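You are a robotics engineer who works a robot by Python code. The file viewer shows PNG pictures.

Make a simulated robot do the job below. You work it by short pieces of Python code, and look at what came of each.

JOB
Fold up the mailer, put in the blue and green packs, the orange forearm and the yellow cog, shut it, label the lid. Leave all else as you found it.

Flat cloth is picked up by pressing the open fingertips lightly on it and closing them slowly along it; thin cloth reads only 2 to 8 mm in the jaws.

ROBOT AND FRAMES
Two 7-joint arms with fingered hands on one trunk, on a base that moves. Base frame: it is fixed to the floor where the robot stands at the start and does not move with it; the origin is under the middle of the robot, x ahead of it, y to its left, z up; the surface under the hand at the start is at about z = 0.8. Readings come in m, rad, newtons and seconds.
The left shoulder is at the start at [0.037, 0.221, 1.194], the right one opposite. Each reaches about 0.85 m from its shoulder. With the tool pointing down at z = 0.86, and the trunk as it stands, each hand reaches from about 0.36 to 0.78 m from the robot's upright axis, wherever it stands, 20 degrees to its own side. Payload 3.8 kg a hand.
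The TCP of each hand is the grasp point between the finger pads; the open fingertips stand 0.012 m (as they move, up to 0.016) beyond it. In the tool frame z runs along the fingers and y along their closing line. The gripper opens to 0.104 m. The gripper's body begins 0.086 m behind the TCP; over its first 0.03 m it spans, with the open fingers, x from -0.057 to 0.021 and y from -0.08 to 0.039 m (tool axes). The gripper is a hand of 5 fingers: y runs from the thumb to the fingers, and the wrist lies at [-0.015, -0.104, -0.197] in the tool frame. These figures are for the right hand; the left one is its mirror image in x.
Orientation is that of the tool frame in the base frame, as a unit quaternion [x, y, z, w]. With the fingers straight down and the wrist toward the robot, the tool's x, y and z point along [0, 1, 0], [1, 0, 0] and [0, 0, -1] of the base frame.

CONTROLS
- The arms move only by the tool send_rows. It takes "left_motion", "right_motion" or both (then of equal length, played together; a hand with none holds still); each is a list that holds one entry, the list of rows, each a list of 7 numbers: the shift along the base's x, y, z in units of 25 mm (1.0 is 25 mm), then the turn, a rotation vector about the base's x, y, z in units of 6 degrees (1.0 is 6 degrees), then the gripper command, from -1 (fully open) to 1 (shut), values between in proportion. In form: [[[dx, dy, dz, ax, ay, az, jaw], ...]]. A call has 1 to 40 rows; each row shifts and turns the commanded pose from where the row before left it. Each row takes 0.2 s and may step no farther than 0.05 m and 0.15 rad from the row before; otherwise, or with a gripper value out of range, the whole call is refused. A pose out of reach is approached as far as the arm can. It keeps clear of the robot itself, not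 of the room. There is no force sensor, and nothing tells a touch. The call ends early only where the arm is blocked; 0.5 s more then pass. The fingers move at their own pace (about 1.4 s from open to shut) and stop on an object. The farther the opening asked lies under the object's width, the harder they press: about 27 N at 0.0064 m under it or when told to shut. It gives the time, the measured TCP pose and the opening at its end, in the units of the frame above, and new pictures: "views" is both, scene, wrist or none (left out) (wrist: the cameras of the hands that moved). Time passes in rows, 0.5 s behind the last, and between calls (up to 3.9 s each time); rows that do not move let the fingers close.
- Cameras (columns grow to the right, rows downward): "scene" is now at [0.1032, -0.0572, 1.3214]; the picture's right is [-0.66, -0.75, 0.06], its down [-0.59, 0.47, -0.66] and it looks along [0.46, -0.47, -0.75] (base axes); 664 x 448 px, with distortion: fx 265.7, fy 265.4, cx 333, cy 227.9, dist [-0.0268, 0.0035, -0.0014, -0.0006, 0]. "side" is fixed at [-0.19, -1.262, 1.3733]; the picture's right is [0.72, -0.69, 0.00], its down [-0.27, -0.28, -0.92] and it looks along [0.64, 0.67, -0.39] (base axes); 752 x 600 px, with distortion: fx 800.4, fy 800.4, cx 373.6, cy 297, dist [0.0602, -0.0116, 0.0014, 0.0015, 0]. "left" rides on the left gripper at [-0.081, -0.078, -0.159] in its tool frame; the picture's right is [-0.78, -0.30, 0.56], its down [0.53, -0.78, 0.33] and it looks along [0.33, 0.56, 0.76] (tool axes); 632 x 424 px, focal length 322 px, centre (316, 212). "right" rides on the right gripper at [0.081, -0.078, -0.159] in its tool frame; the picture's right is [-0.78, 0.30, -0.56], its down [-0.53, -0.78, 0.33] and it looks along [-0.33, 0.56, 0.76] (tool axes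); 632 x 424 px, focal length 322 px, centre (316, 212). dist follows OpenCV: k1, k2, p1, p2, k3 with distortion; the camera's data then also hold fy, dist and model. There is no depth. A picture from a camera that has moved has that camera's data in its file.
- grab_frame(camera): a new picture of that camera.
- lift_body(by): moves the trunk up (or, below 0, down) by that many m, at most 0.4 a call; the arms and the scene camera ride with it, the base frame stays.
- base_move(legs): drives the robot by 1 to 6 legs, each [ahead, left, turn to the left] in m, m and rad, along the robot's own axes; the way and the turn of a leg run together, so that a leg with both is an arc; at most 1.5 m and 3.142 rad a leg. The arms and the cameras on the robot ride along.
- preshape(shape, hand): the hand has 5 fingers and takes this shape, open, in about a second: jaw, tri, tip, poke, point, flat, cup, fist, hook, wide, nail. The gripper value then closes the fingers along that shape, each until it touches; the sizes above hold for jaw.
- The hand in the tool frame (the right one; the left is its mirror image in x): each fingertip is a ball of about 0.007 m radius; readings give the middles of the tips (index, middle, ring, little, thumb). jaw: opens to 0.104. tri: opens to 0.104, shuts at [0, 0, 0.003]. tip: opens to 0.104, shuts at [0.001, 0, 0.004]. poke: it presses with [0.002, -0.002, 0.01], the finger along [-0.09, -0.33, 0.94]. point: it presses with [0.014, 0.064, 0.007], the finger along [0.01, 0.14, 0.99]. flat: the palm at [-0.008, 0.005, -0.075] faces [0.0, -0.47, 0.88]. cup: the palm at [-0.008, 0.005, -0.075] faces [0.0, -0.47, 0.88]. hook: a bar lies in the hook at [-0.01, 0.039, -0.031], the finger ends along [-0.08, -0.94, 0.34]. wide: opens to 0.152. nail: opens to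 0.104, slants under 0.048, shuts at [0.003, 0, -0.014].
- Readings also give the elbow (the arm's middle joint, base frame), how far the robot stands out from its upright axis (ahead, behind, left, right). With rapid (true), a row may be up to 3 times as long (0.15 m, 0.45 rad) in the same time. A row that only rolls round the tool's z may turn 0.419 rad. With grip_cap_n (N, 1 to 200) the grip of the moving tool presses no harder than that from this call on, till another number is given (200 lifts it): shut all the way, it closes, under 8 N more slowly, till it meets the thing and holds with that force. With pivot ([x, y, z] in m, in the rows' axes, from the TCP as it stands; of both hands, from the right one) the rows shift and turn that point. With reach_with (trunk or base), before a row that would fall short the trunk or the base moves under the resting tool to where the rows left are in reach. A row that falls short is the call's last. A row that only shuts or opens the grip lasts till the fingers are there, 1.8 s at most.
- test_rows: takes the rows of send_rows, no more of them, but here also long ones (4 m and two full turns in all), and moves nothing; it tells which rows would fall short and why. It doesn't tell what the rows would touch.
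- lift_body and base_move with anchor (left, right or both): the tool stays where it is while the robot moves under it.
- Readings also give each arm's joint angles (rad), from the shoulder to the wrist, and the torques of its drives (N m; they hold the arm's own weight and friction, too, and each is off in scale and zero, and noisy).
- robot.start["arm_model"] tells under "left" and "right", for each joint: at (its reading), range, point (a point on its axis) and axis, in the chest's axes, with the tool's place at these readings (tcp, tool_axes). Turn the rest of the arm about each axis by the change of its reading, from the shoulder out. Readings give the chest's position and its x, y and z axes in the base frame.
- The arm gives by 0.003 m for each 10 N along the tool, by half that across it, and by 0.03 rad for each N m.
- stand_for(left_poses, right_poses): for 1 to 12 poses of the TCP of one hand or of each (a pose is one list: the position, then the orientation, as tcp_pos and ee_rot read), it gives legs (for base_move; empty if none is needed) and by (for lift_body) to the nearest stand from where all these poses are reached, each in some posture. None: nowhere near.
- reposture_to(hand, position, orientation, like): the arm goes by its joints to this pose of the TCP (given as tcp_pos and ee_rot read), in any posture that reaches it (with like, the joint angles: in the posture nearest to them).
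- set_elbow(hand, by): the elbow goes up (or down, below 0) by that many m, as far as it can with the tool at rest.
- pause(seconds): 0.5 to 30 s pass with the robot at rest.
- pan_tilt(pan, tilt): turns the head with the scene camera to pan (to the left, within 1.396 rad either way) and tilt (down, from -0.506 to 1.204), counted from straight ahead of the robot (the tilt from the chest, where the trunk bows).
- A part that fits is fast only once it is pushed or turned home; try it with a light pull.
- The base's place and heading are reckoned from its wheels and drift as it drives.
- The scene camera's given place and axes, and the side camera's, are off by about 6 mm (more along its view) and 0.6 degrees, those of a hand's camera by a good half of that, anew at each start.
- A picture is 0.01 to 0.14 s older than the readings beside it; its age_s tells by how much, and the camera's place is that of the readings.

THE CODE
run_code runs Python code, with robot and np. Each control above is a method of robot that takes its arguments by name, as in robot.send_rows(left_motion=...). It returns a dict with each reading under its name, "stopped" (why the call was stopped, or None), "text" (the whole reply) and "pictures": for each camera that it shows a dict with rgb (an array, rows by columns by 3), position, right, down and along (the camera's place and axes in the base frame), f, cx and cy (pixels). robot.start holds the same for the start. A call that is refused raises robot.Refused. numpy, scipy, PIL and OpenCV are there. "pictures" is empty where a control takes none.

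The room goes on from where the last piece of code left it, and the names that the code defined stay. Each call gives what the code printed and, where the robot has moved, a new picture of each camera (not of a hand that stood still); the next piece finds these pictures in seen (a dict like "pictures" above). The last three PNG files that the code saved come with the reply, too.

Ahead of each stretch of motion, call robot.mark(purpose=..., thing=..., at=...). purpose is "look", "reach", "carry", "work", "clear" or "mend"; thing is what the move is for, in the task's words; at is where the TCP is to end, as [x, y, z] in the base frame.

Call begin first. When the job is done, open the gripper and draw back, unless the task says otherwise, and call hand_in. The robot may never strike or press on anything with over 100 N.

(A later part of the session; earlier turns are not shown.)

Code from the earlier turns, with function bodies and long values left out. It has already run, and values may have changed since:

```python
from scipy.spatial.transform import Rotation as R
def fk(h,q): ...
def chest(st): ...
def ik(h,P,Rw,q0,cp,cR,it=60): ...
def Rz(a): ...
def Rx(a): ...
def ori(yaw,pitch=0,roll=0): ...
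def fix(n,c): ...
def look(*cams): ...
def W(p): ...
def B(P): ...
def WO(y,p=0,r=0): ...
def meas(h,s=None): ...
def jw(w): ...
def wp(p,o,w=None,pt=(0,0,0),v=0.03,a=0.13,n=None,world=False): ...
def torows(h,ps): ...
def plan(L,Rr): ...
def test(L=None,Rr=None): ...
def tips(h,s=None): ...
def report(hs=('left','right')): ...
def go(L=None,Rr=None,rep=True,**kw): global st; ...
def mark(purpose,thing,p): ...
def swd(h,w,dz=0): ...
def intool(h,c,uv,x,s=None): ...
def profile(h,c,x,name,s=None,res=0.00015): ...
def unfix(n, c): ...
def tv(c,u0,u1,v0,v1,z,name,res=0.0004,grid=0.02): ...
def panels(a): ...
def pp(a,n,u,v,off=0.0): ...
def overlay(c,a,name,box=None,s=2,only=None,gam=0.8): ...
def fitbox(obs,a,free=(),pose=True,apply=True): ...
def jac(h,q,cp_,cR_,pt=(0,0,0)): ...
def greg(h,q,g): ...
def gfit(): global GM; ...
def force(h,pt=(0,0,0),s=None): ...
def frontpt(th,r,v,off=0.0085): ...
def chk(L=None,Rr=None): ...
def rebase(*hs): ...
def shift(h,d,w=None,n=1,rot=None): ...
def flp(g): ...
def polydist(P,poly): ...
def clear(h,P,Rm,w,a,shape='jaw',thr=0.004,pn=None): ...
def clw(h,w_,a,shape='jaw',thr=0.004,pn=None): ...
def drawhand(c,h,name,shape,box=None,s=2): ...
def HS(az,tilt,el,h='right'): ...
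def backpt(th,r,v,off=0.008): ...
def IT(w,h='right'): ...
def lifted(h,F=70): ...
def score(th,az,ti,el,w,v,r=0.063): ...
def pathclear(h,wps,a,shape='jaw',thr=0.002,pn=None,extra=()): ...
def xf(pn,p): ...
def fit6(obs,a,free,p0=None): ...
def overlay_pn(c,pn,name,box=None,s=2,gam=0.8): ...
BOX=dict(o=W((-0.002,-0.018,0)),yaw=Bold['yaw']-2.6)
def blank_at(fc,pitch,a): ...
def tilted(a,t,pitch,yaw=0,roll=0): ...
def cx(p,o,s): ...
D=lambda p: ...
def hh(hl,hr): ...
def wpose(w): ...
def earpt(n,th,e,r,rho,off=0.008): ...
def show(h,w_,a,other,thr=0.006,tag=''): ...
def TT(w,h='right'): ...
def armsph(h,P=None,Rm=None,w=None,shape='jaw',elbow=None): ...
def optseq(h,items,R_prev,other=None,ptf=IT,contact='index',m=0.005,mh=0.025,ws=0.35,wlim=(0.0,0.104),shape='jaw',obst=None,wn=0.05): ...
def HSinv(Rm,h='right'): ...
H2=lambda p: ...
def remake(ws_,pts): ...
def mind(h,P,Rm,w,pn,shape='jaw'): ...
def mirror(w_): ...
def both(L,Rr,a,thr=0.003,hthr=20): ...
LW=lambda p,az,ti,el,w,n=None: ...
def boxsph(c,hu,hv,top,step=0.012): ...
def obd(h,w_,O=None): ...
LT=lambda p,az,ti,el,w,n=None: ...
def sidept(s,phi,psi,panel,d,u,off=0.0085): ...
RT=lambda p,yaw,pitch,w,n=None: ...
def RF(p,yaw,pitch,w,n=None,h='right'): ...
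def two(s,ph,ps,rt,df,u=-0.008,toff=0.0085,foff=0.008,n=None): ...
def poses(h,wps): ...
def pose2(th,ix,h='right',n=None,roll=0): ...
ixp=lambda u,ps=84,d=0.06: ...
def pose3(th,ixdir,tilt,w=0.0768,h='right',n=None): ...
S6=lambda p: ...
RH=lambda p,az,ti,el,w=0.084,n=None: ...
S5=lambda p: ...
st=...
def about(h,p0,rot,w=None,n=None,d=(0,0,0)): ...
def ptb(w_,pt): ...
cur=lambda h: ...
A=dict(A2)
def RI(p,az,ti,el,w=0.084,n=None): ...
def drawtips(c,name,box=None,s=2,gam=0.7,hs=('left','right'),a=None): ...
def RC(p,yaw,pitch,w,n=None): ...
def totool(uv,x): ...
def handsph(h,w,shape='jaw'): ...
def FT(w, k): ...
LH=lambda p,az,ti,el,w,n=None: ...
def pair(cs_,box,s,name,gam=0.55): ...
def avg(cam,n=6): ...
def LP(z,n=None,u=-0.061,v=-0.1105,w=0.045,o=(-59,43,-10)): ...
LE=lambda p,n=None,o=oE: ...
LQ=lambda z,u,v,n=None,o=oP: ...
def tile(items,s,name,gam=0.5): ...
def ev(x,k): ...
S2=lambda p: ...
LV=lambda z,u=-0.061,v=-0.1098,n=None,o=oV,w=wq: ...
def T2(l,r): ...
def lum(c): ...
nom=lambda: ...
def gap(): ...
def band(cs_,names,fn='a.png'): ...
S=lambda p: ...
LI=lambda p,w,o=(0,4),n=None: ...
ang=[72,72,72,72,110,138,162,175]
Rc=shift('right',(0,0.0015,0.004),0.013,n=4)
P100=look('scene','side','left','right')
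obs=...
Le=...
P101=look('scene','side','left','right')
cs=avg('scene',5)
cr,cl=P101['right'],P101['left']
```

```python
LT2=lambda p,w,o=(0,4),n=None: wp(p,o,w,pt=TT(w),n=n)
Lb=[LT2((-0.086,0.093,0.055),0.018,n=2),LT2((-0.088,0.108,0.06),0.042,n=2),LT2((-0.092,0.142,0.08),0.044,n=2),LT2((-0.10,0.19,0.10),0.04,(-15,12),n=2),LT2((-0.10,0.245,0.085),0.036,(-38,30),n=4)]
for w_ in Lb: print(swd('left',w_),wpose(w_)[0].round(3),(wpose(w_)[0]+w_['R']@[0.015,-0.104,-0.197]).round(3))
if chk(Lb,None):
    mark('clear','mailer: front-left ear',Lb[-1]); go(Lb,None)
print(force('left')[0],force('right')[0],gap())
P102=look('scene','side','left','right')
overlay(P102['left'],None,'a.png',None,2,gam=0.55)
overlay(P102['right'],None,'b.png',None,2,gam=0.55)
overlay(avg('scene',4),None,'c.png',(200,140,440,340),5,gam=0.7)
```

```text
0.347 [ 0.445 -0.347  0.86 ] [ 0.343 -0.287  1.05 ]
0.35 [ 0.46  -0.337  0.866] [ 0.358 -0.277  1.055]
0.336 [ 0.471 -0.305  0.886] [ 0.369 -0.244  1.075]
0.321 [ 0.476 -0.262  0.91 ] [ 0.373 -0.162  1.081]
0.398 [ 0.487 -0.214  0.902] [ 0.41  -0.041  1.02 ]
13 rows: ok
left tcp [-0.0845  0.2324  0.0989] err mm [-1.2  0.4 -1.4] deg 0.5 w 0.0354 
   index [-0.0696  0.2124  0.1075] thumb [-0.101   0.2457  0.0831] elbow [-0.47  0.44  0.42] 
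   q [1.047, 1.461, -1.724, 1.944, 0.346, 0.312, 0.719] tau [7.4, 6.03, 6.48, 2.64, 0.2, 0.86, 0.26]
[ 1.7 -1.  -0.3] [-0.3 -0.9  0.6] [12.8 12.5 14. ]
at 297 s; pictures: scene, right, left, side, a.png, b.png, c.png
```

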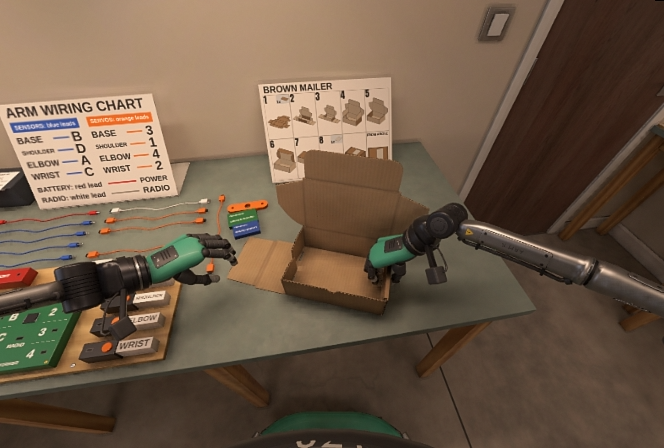

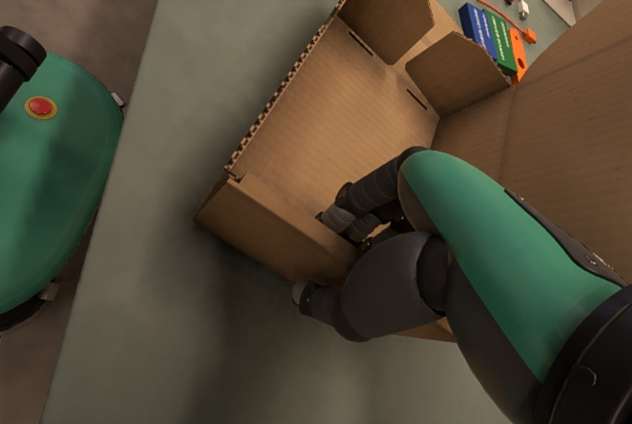

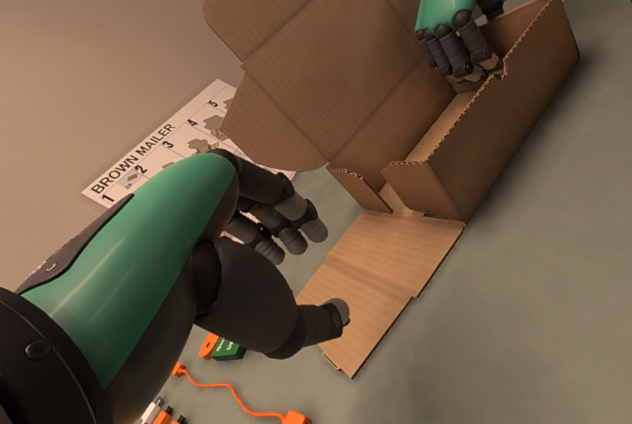

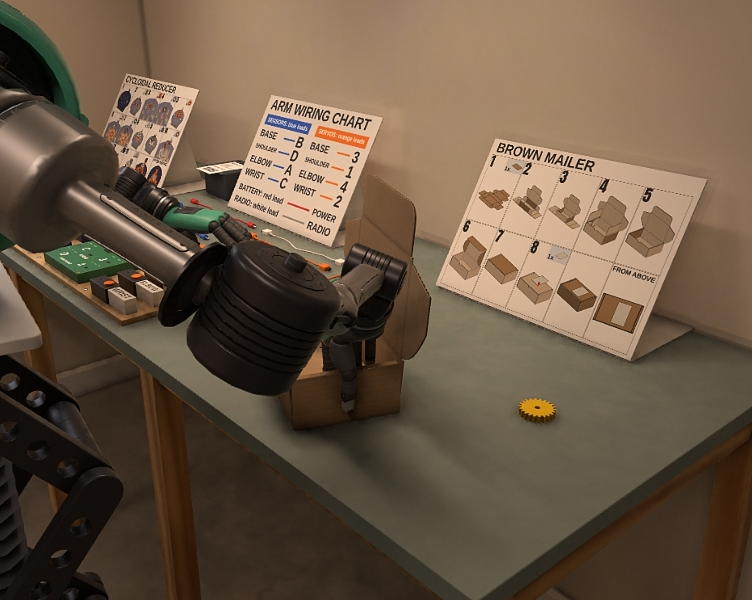

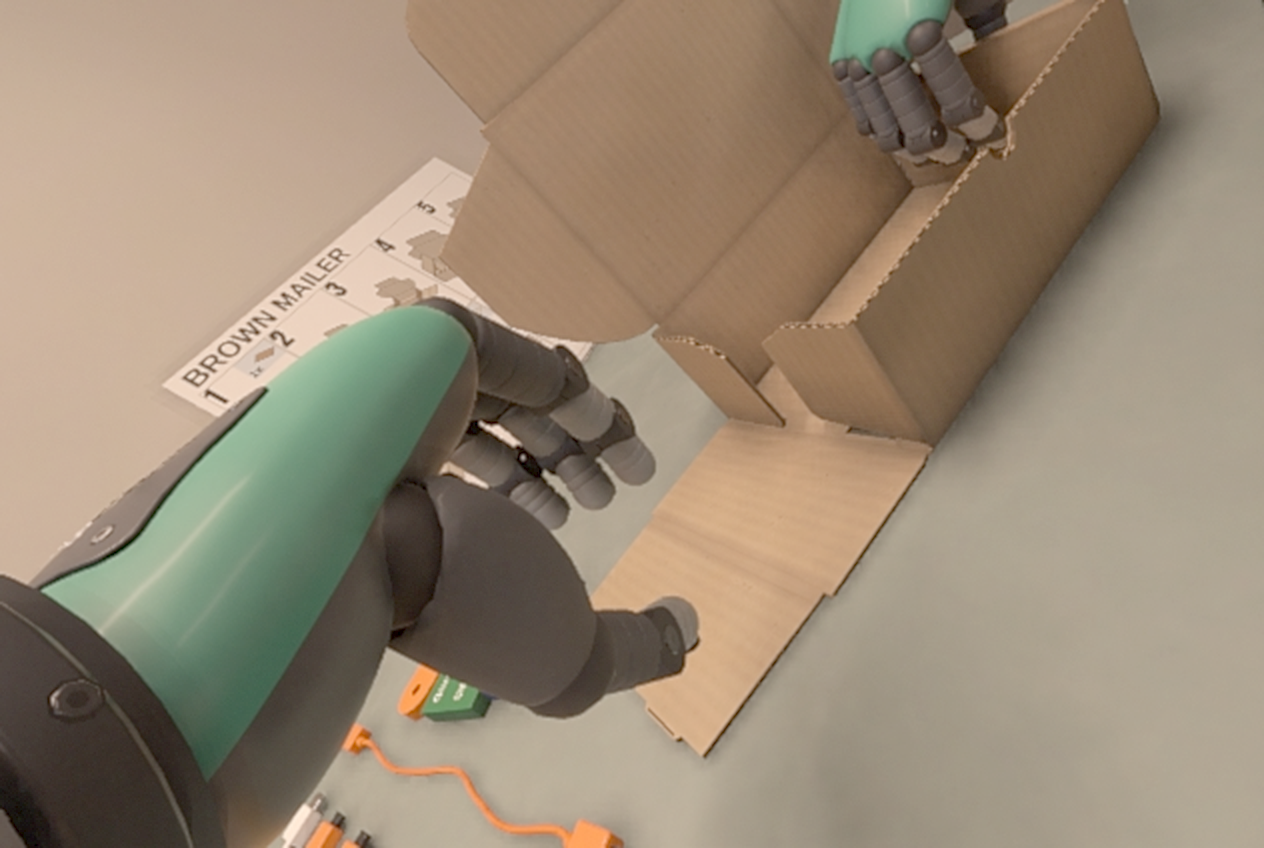

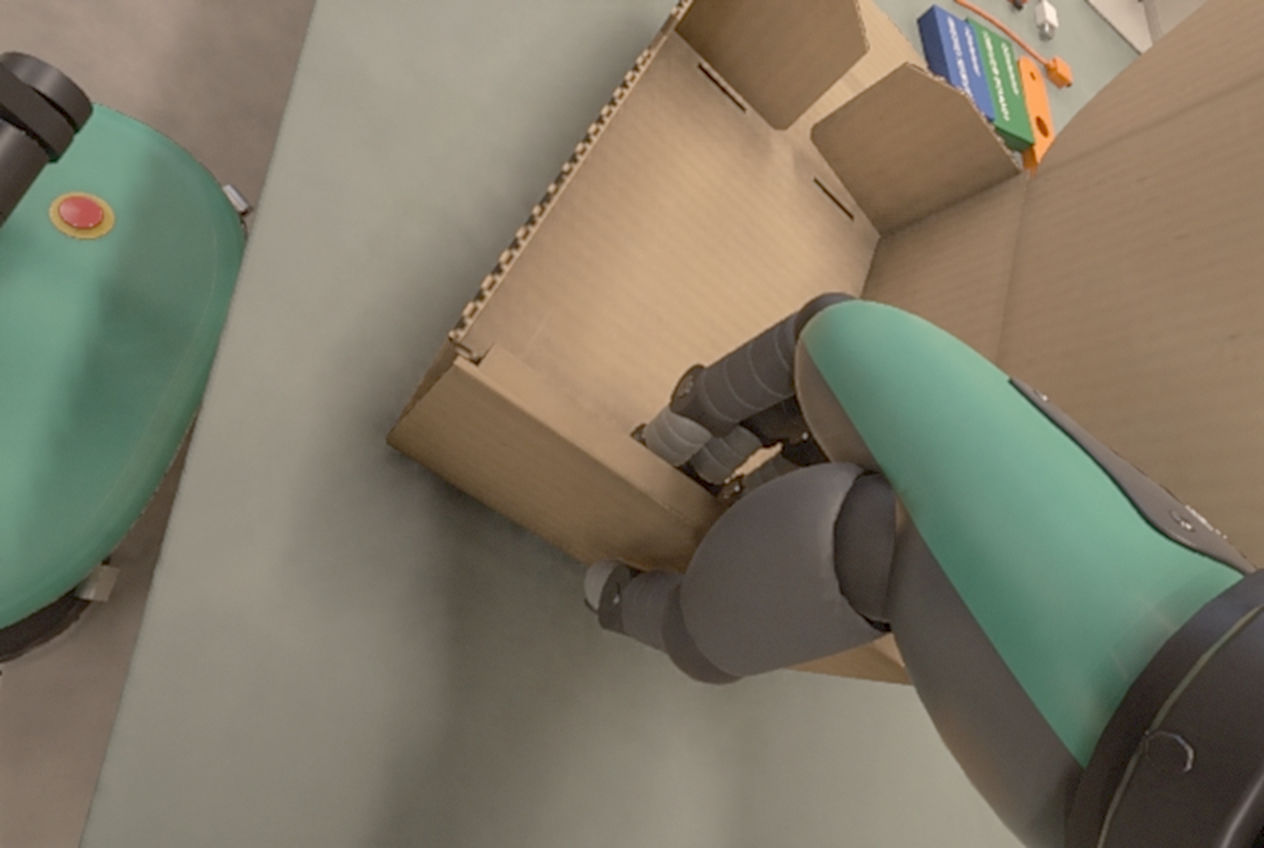

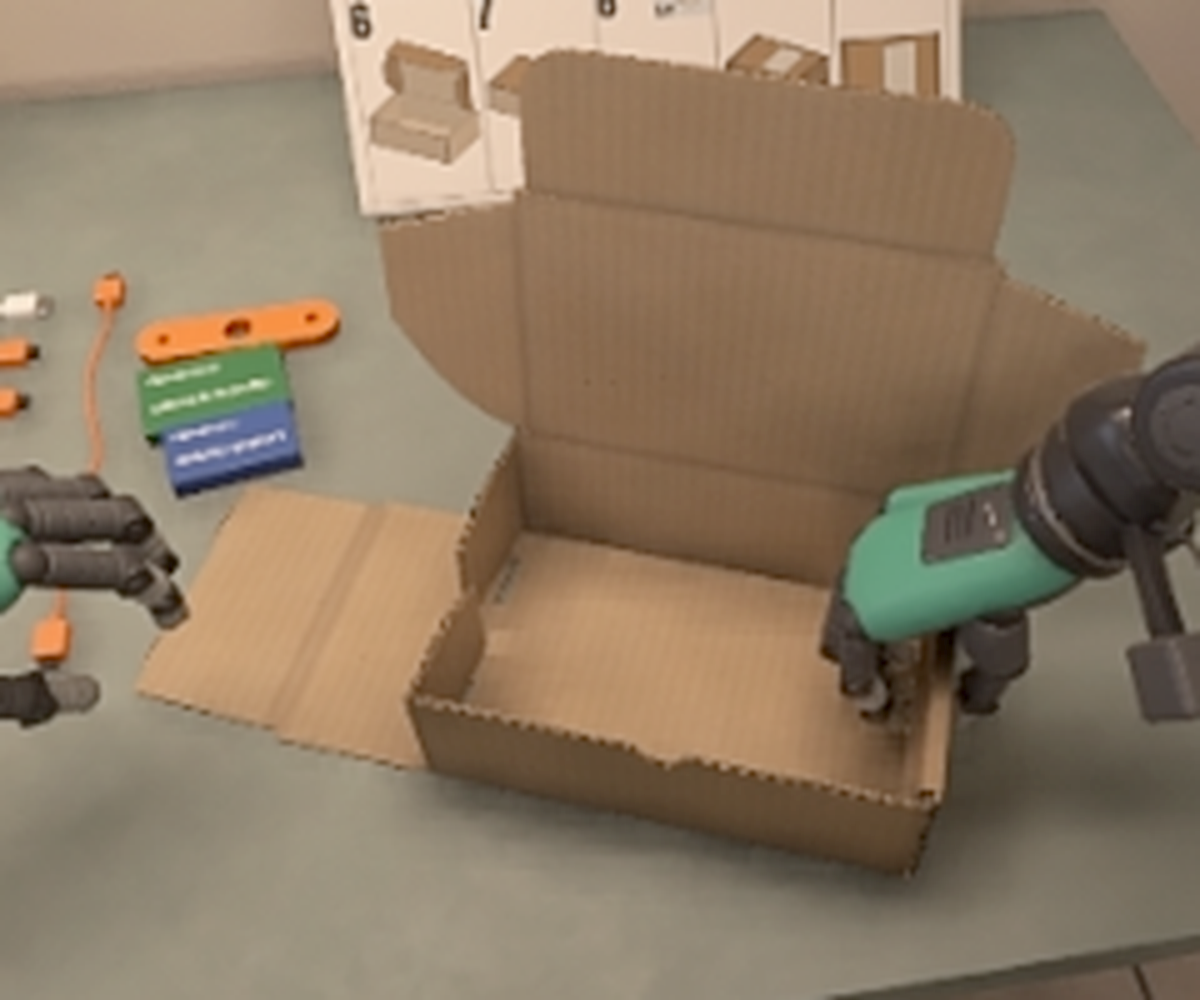

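```python
cs,cr,cl=P102['scene'],P102['right'],P102['left']
obs=[(cr,H2((388,440)),'base',-.075,-.1175),(cr,H2((460,360)),'oR',-.074,-.191),(cr,H2((451,338)),'F',-.149,-.113),(cr,H2((880,237)),'base',.073,.112),(cr,H2((1025,174)),'B',.149,.111),(cr,H2((699,63)),'base',-.055,.109),(cr,H2((853,217)),'base',.055,.109),(cr,H2((783,130)),'eFL',-.077,.183),(cr,H2((908,63)),'eBL',.131,.183),
(cl,H2((857,322)),'F',-.149,.113),(cl,H2((931,446)),'base',-.074,.1165),(cl,H2((1160,110)),'base',-.074,-.1165),(cl,H2((765,343)),'eFL',-.131,.183),(cl,H2((784,426)),'eBL',.077,.183),(cl,H2((656,333)),'B',.149,.113),(cl,H2((834,594)),'oL',-.074,.191),(cl,H2((706,755)),'iL',-.068,.272),(cl,H2((483,129)),'lid',.293,.105),(cl,H2((442,255)),'flL',.263,.171),
(cs,S((380,220)),'flL',.263,.171),(cs,S((1146,346)),'flR',.263,-.171),(cs,S((517,192)),'lid',.293,.105),(cs,S((1001,262)),'lid',.293,-.105),(cs,S((413,700)),'F',-.149,.113),(cs,S((913,876)),'base',-.074,-.1165),(cs,S((136,692)),'iL',-.068,.272),(cs,S((246,488)),'iL',.068,.272)]
A['eFL']=95
fit6(obs,A,('F','B','lid','eFL','eBL'))
fitbox(obs,A,('F','B','lid','eFL','eBL'))
print(BOX); report(('right',))
Rs=[shift('right',(0,0.001,0.008),0.04,n=2),RC((-0.004,-0.112,0.098),88,-2,0.042,n=2),RC((-0.045,-0.075,0.112),48,2,0.042),RC((-0.074,-0.03,0.105),8,4,0.04),RC((-0.078,-0.022,0.085),0,4,0.036,n=1)]
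both(None,Rs,A,thr=0.005); chk(None,Rs); print([swd('right',w_) for w_ in Rs])
```

```text
t [ 0.0052 -0.0008  0.0014] rot [-0.3  0.3 -1.6] {'F': 86.6, 'B': 85.5, 'lid': -1.5, 'eFL': 93.1, 'eBL': 83.6} res [4.2 2.4 0.9 1.9 4.  0.6 2.7 1.7 2.  2.3 3.3 3.  1.1 4.  0.7 0.6 2.8 0.9 1.6 1.6 0.3 1.4 0.3 2.7 0.8 1.4 0.3]
shift [ 0.0056 -0.0001] turn -1.63 {'F': np.float64(86.6), 'B': np.float64(85.1), 'lid': np.float64(-1.6), 'eFL': np.float64(93.3), 'eBL': np.float64(84.0)} res [3.7 3.2 0.9 1.8 3.7 1.3 2.7 1.9 1.4 0.8 4.8 4.2 0.6 4.  1.1 0.7 3.8 1.4 1.5 1.4 0.6 1.1 0.7 2.8 1.2 1.5 0.1]
{'o': array([ 0.4767, -0.4619,  0.8014]), 'yaw': np.float64(-24.968698805553842)}
right tcp [-0.0014 -0.1129  0.0301] err mm [-0.3 -0.5 -0.9] deg 0.4 w 0.0125 
   index [-0.0072 -0.1006  0.0245] thumb [-0.0015 -0.1269  0.0293] elbow [-0.17 -0.45  0.32] 
   q [0.88, 0.836, -1.267, 1.684, -1.765, 0.955, 2.477] tau [13.72, 3.56, 5.21, 1.9, 0.45, -0.62, 0.08]
17 rows: right hand would fall short: row 11, 12, 13, 14, 15, 16, 17 (row 11: joint 5, 7 at its end (1 is at the shoulder); short by 0.007 m and 0.087 rad; another posture of the arm reaches the last pose; with reach_with the robot looks for a place from which the rows are in reach)
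right 
[0.453, 0.42, 0.33, 0.34, 0.363]
at 297 s; pictures: scene, side
```

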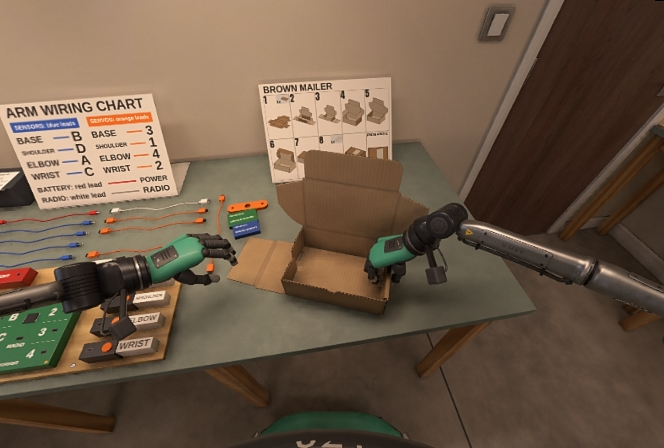

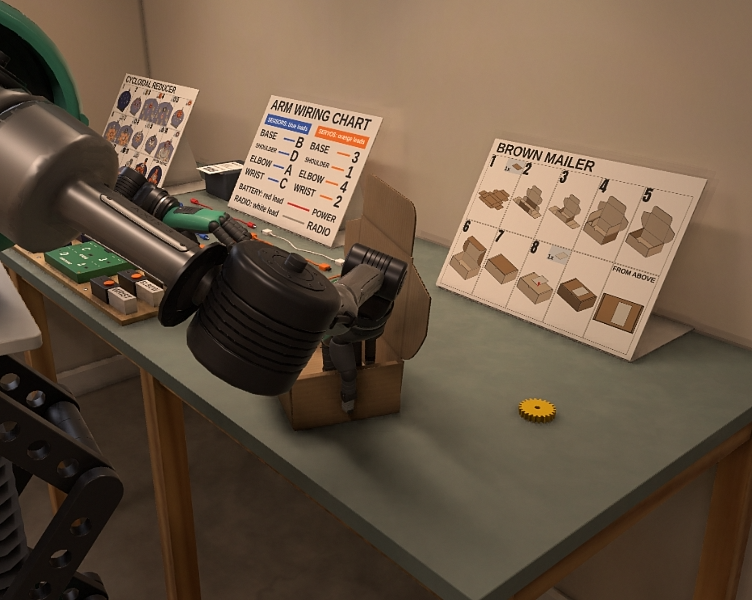

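```python
cp,cR=chest(st); q0=np.array(st['right_joint angles'])
w1=RC((-0.012,-0.112,0.105),88,-2,0.042); w2=RC((-0.078,-0.024,0.105),0,4,0.04)
P1_,R1_,_=wpose(w1); P2_,R2_,_=wpose(w2)
qa,e=ik('right',P1_,R1_,q0,cp,cR); print(qa.round(2),e)
qb,e=ik('right',P2_,R2_,[0.8,0.9,-1.25,2.1,0.0,-1.1,0.8],cp,cR); print(qb.round(2),e)
path=[]
for t in np.linspace(0,1,11):
    p,Rm,pts,axs=fk('right',qa+(qb-qa)*t); P=cp+cR@p; Rw=cR@Rm; Z=Rz(BOX['yaw']); M=Z.T@Rw
    ax=M@[0,0.602,0.799]
    path.append((P,Rw))
    print(round(t,1),B(P).round(3),'z',M[:,2].round(2),'y',M[:,1].round(2),clear('right',P,Rw,0.04,A,thr=0.015))
print(sum(np.degrees(R.from_matrix(path[i+1][1]@path[i][1].T).magnitude()) for i in range(10)))
```

```text
[ 0.9   0.99 -1.18  1.9  -1.68  0.95  2.58] 6.793989279666588e-05
[ 0.56  0.44 -1.2   2.14 -0.07 -1.8   1.4 ] 5.820964238701978e-06
0.0 [-0.012 -0.112  0.105] z [-0.   -0.03 -1.  ] y [ 0.03  1.   -0.03] {}
0.1 [-0.028 -0.03   0.137] z [ 0.01  0.29 -0.96] y [0.01 0.96 0.29] {}
0.2 [-0.035  0.032  0.182] z [ 0.05  0.55 -0.83] y [0.06 0.83 0.55] {}
0.3 [-0.028  0.071  0.228] z [ 0.12  0.73 -0.67] y [0.16 0.65 0.74] {}
0.4 [-0.01   0.088  0.261] z [ 0.24  0.81 -0.54] y [0.3  0.47 0.83] {}
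0.5 [0.014 0.089 0.273] z [ 0.37  0.8  -0.48] y [0.45 0.3  0.84] {}
0.6 [0.032 0.077 0.262] z [ 0.47  0.71 -0.52] y [0.6  0.16 0.78] {}
0.7 [0.037 0.058 0.229] z [ 0.51  0.58 -0.63] y [0.74 0.07 0.66] {}
0.8 [0.02  0.035 0.184] z [ 0.45  0.41 -0.79] y [0.86 0.01 0.5 ] {}
0.9 [-0.019  0.007  0.139] z [ 0.3   0.22 -0.93] y [ 0.95 -0.01  0.3 ] {}
1.0 [-0.078 -0.024  0.105] z [ 0.07  0.   -1.  ] y [ 1.   -0.    0.07] {}
163.19060220701863
at 297 s; pictures: none, as the robot has not moved
```

```python
def turnpath(k,amp):
    out=[]
    for i,t in enumerate(np.linspace(0,1,11)):
        if i==0: continue
        P,Rw=path[i]; Pl=P1_+(P2_-P1_)*t; 
        Rl=R.from_rotvec(R.from_matrix(R2_@R1_.T).as_rotvec()*t).as_matrix()@R1_
        Rk=R.from_rotvec(R.from_matrix(Rw@Rl.T).as_rotvec()*k).as_matrix()@Rl
        out.append(wp(Pl+(P-Pl)*amp*np.array([0,0.6,1]),Rk,0.04,world=True,a=0.147,v=0.045))
    return out
R0s=[shift('right',(0,0.001,0.008),0.04,n=2),dict(w1,n=2)]
for k,amp in ((1,0.2),(0.85,0.2),(0.7,0.2),(1,0.4),(0.8,0.4),(0.6,0.3)):
    Rs=R0s+turnpath(k,amp); print(k,amp,[swd('right',w_) for w_ in Rs[2::2]]); chk(None,Rs)
```

```text
1 0.2 [0.409, 0.411, 0.383, 0.333, 0.32]
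28 rows: ok
0.85 0.2 [0.403, 0.389, 0.355, 0.315, 0.321]
24 rows: ok
0.7 0.2 [0.399, 0.371, 0.331, 0.303, 0.322]
24 rows: ok
1 0.4 [0.403, 0.39, 0.354, 0.313, 0.317]
28 rows: ok
0.8 0.4 [0.397, 0.363, 0.319, 0.293, 0.318]
24 rows: ok
0.6 0.3 [0.394, 0.352, 0.306, 0.289, 0.321]
24 rows: ok
at 297 s; pictures: scene, side
```

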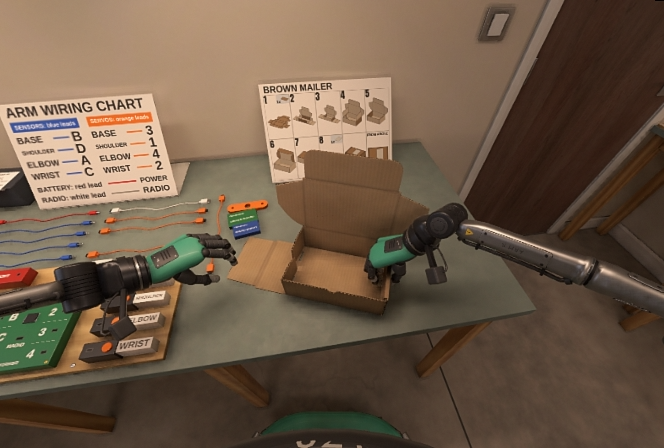

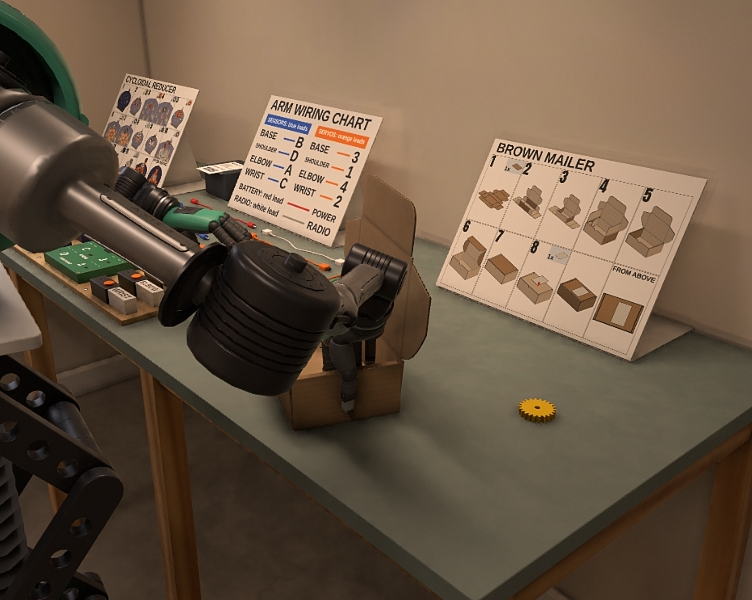

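```python
Rs=R0s+turnpath(0.85,0.2)+[RC((-0.079,-0.022,0.094),0,4,0.038,n=1)]
both(None,Rs,A,thr=0.004)
mark('reach','mailer: front wall, to hold the box',Rs[-1])
go(None,Rs)
P103=look('scene','side','right','left')
overlay(P103['right'],A,'a.png',None,2,gam=0.55)
overlay(avg('scene',4),A,'b.png',(200,140,440,340),5,gam=0.7)
```

```text
right tcp [-0.0776 -0.022   0.0925] err mm [ 1.4  0.  -1.5] deg 0.2 w 0.0384 
   index [-0.052  -0.0162  0.0904] thumb [-0.1046 -0.0228  0.0869] elbow [-0.34 -0.31  0.16] 
   q [0.056, 0.126, -0.801, 2.117, -0.51, -1.632, 0.911] tau [5.82, -3.4, 0.87, 4.16, -0.72, 0.71, 0.03]
at 302 s; pictures: scene, right, side, a.png, b.png
```

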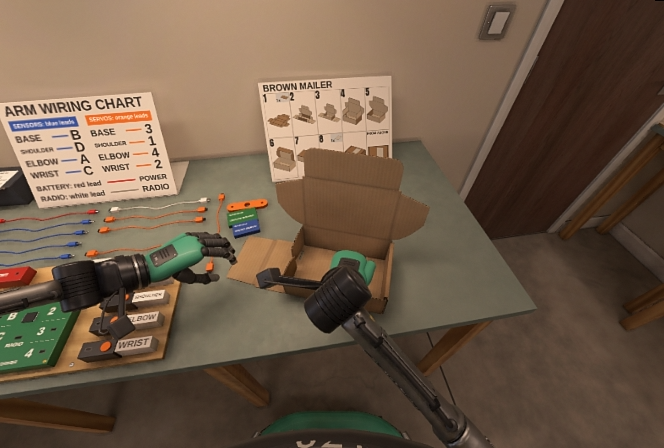

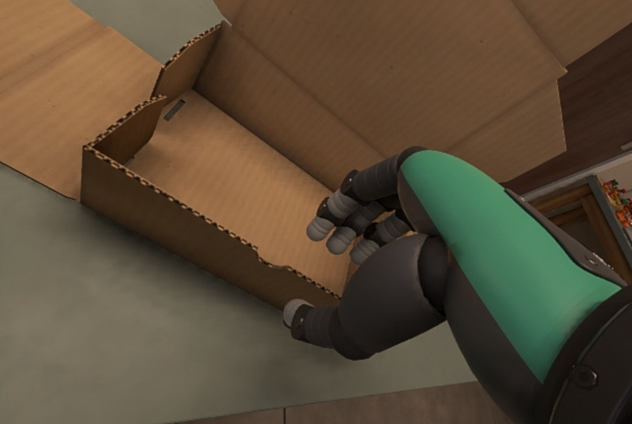

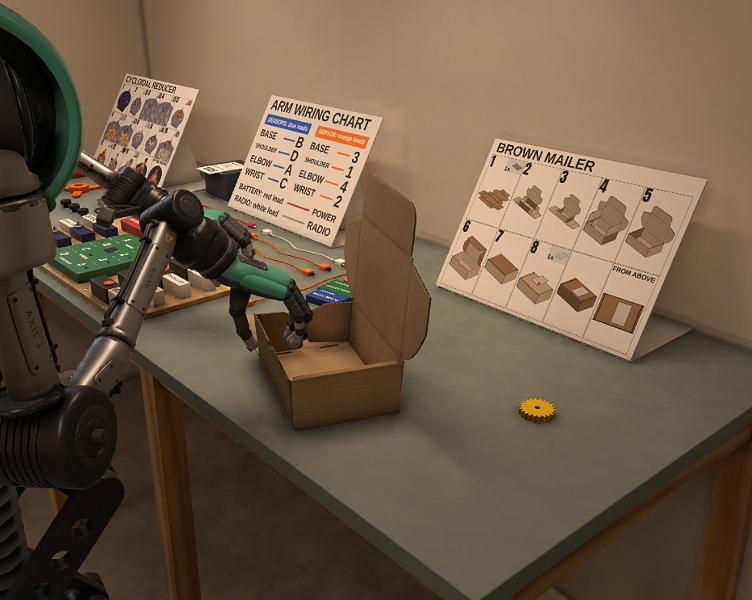

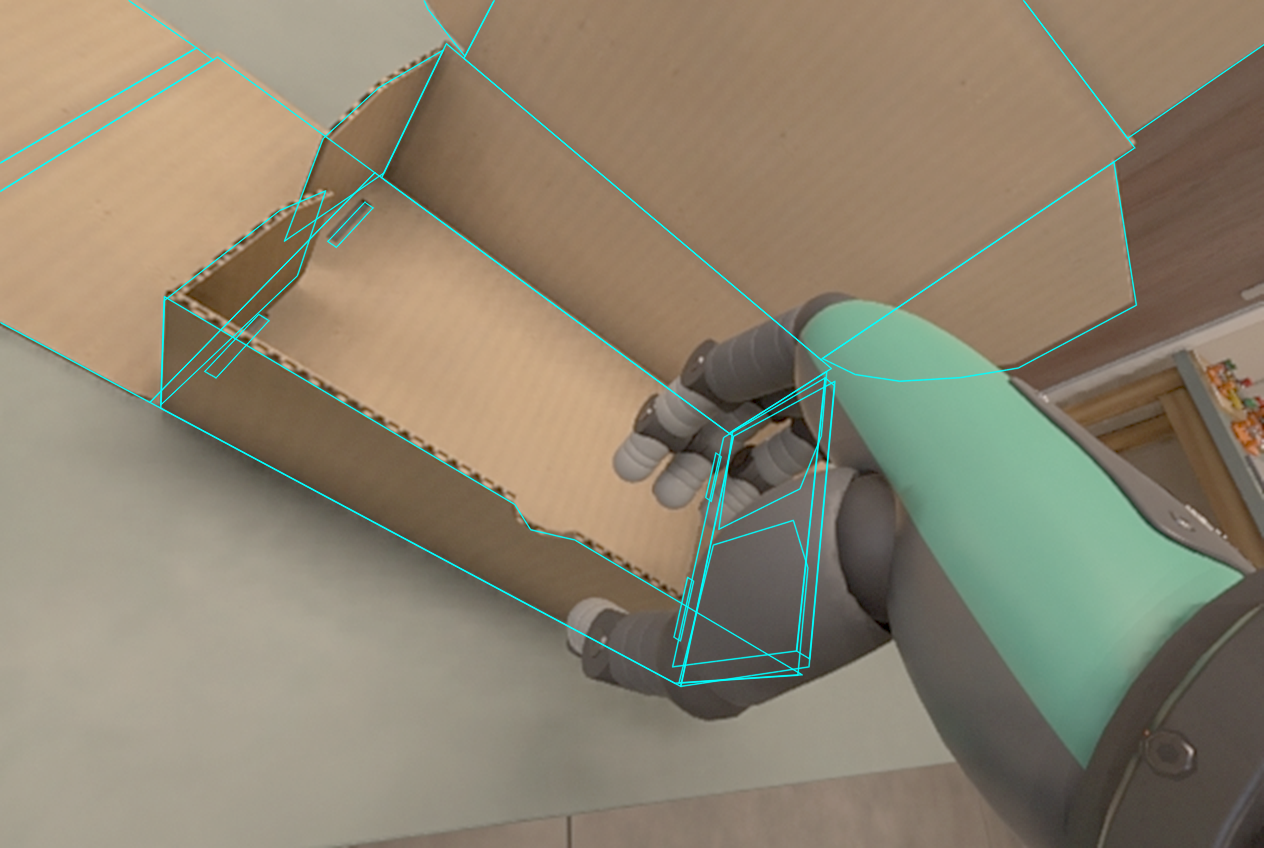

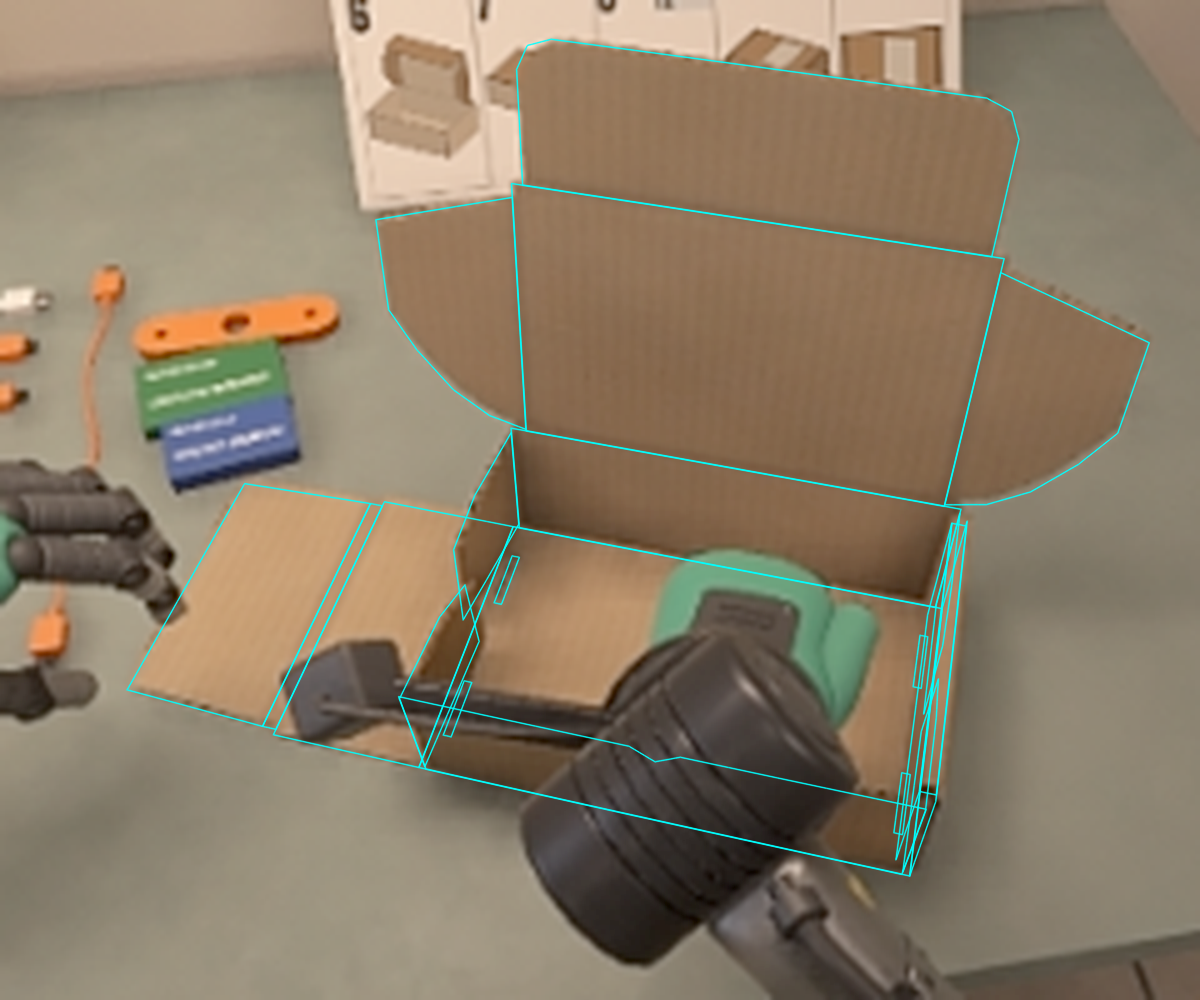

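```python
Rg=[RC((-0.0785,-0.022,0.047),0,3.5,0.022,n=3),RC((-0.0778,-0.022,0.045),0,3.5,0.0,n=2)]
mark('reach','mailer: front wall, to hold the box',Rg[-1])
go(None,Rg+[2]); print(gap(),force('right')[0])
BOX0=dict(o=BOX['o'].copy(),yaw=BOX['yaw'])
def setbox(t):
    BOX['o']=BOX0['o']+(np.array([0.468,-0.528,0.8014])-BOX0['o'])*t; BOX['yaw']=BOX0['yaw']+(-8-BOX0['yaw'])*t
def Rhold(roll,dz=0,n=None):
    Q=Rx(roll); p0=np.array([0,-0.1175,0]); p=p0+Q@(np.array([-0.0778,-0.022,0.045])-p0)+[0,0,dz]
    return wp(p,Rz(BOX['yaw'])@Q@ori(0,3.5),0.0,n=n)
setbox(0.5); Ra=[Rhold(2.5,0.001,n=3)]; setbox(1); Ra+=[Rhold(6,0.001,n=4)]
La=[LT2((-0.045,0.315,0.075),0.036,(-62,36),n=4),LT2((-0.038,0.302,0.034),0.036,(-74,41),n=3)]
for w_ in La: print(swd('left',w_),wpose(w_)[0].round(3),(wpose(w_)[0]+w_['R']@[0.015,-0.104,-0.197]).round(3))
print([swd('right',w_) for w_ in Ra])
if gap().max()<6 and chk(La,Ra):
    mark('carry','mailer: move it clear of the packs and tip its left side up',Ra[-1]); go(La,Ra)
    print(gap(),force('right')[0])
P104=look('scene','side','right','left')
overlay(P104['left'],A,'a.png',None,2,gam=0.55)
overlay(avg('scene',4),A,'b.png',(220,150,460,350),5,gam=0.7)
```

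```text
right tcp [-0.0775 -0.0207  0.045 ] err mm [0.3 1.3 0. ] deg 0.4 w 0.0 
   index [-0.0725 -0.0147  0.0405] thumb [-0.0873 -0.0211  0.0411] elbow [-0.33 -0.33  0.17] 
   q [0.108, 0.23, -0.874, 2.012, -0.433, -1.55, 1.079] tau [6.18, -2.75, 1.23, 3.88, -0.62, 0.29, 0.0]
[0.7 0.9 0.5] [0.3 0.2 1.6]
0.423 [ 0.474 -0.228  0.894] [ 0.42  -0.035  0.992]
0.49 [ 0.475 -0.241  0.854] [ 0.461 -0.034  0.935]
[0.346, 0.328]
7 rows: ok
left tcp [-0.0326  0.2858  0.0519] err mm [ 0.5  1.  -1.2] deg 0.2 w 0.0353 
   index [-0.0328  0.263   0.0651] thumb [-0.0372  0.3029  0.0322] elbow [-0.28  0.58  0.38] 
   q [1.054, 1.176, -1.852, 1.522, 0.262, 0.86, 0.672] tau [8.95, 5.74, 6.14, 1.53, 0.56, 1.08, 0.21]
right tcp [-0.0752 -0.0265  0.0559] err mm [2.6 0.7 0.2] deg 0.3 w 0.0 
   index [-0.0684 -0.02    0.0515] thumb [-0.0821 -0.025   0.0533] elbow [-0.44 -0.28  0.21] 
   q [0.005, 0.677, -0.607, 2.224, 0.077, -1.171, 0.869] tau [6.17, 3.06, 2.93, 3.67, -0.57, 0.86, 0.13]
[-0.5 -3.  -5.2] [-2.9 -1.   3.2]
at 306 s; pictures: scene, right, left, side, a.png, b.png
```

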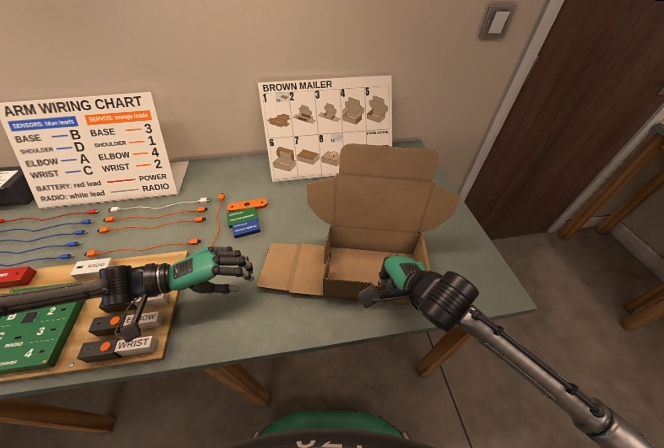

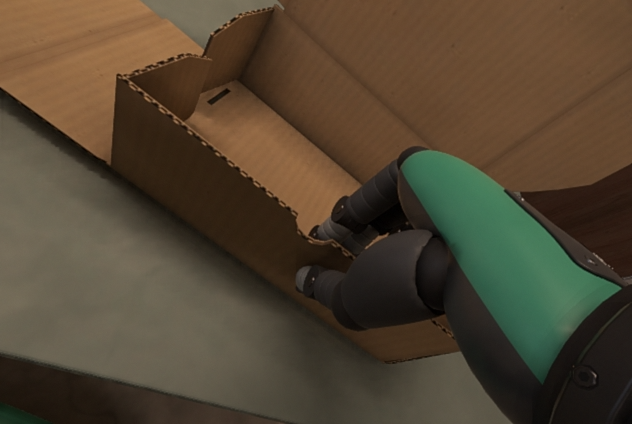

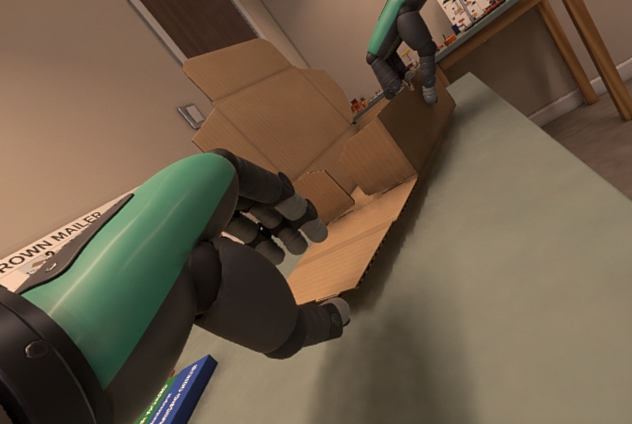

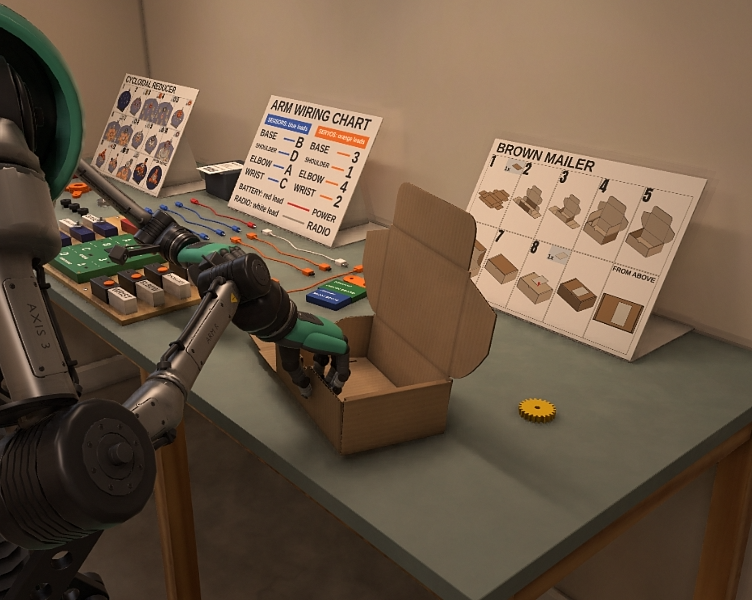

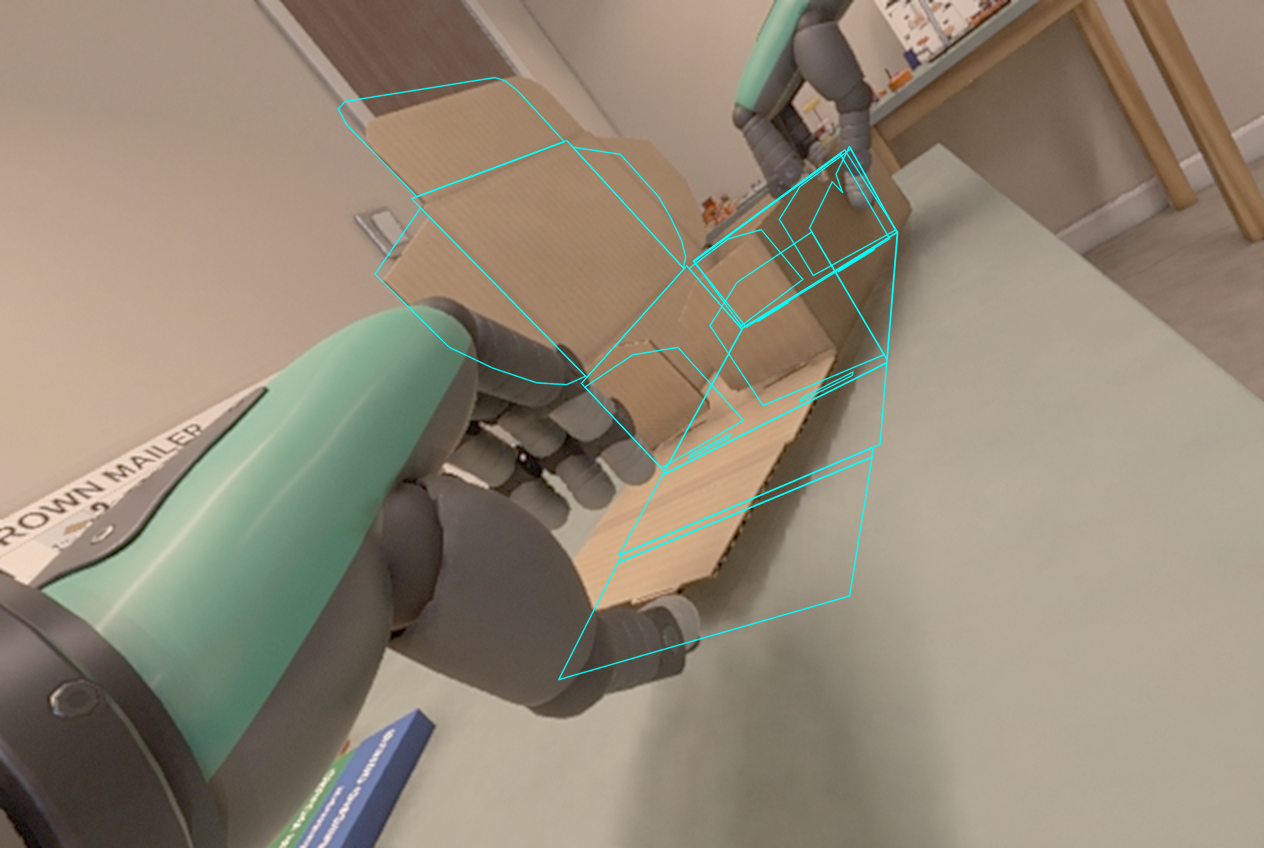

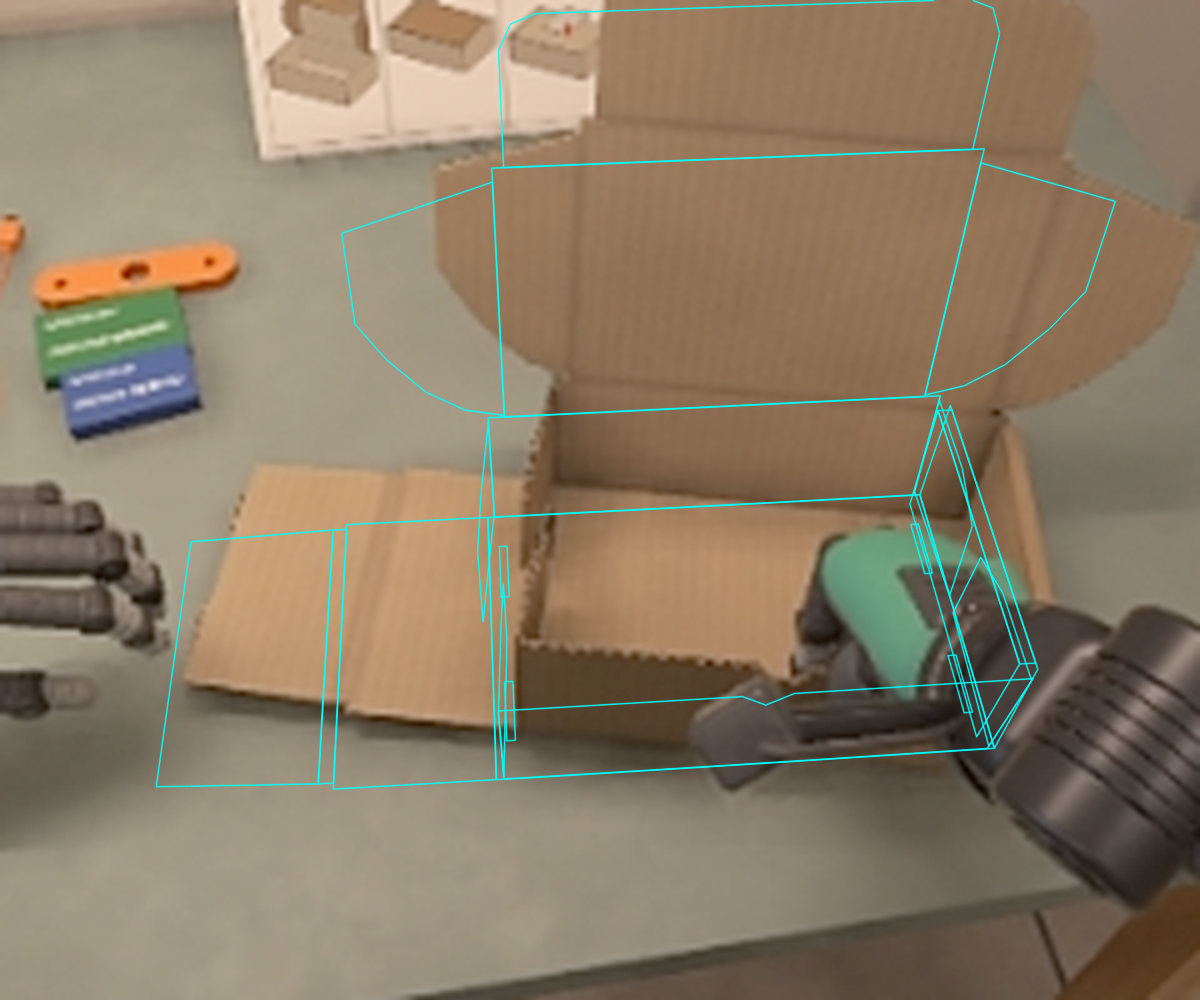

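```python
cs,cr,cl,sd=P104['scene'],P104['right'],P104['left'],P104['side']; S3=lambda p:cx(p,(220,150),5)
obs=[(cr,(118,76),'F',-.149,.113),(cr,(111,165),'base',-.074,.1165),(cr,(276,7),'B',.149,.113),(cr,(237,81),'base',.073,.112),(cr,(386,363),'base',-.074,-.1165),(cr,(210,58),'eFL',-.131,.183),
(cl,H2((716,577)),'iL',-.068,.272),(cl,H2((835,350)),'base',-.074,.1165),(cl,H2((911,212)),'base',-.074,-.1165),(cl,H2((386,279)),'flL',.263,.171),(cl,H2((796,440)),'oL',-.074,.191),(cl,H2((709,407)),'eBL',.077,.183),
(cs,S3((188,684)),'iL',-.068,.272),(cs,S3((258,465)),'iL',.068,.272),(cs,S3((438,170)),'flL',.263,.171),(cs,S3((1198,228)),'flR',.263,-.171),(cs,S3((582,120)),'lid',.293,.105),(cs,S3((1072,158)),'lid',.293,-.105),(cs,S3((517,642)),'F',-.149,.113),
(sd,(342,455),'base',-.074,-.1175),(sd,(445,432),'base',.074,-.1175),(sd,(495,315),'flR',.263,-.171)]
r6=fit6(obs,A,('F','B','lid','eFL','eBL','oL'))
print(r6, np.array(st['right_fingertips']))
```

```text
t [ 0.0001 -0.0169  0.0066] rot [ 1.4  3.8 -8.8] {'F': 85.3, 'B': 84.0, 'lid': 1.3, 'eFL': 93.4, 'eBL': 81.0, 'oL': -0.7} res [3.  2.4 1.6 1.  1.7 0.8 0.4 1.5 2.5 0.8 1.5 0.7 1.3 1.3 1.5 0.8 0.5 0.4 0.9 1.5 2.3 0.1]
(array([ 0.0001, -0.0169,  0.0066,  0.0249,  0.0665, -0.1544]), {'F': 85.34638905247459, 'B': 83.99676561683265, 'eFR': 90, 'eFL': 93.3732743547738, 'eBR': 90, 'eBL': 80.98499384607778, 'oR': 90, 'iR': 180, 'lid': 1.3311191394604516, 'oL': -0.7467379321224207, 'iL': 0}) [[ 0.0061  0.0065  0.0054]
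 [-0.011   0.004   0.0028]
 [-0.0284  0.0018  0.    ]
 [-0.042   0.0021 -0.0128]
 [ 0.0012 -0.007   0.0023]]
at 306 s; pictures: none, as the robot has not moved
```

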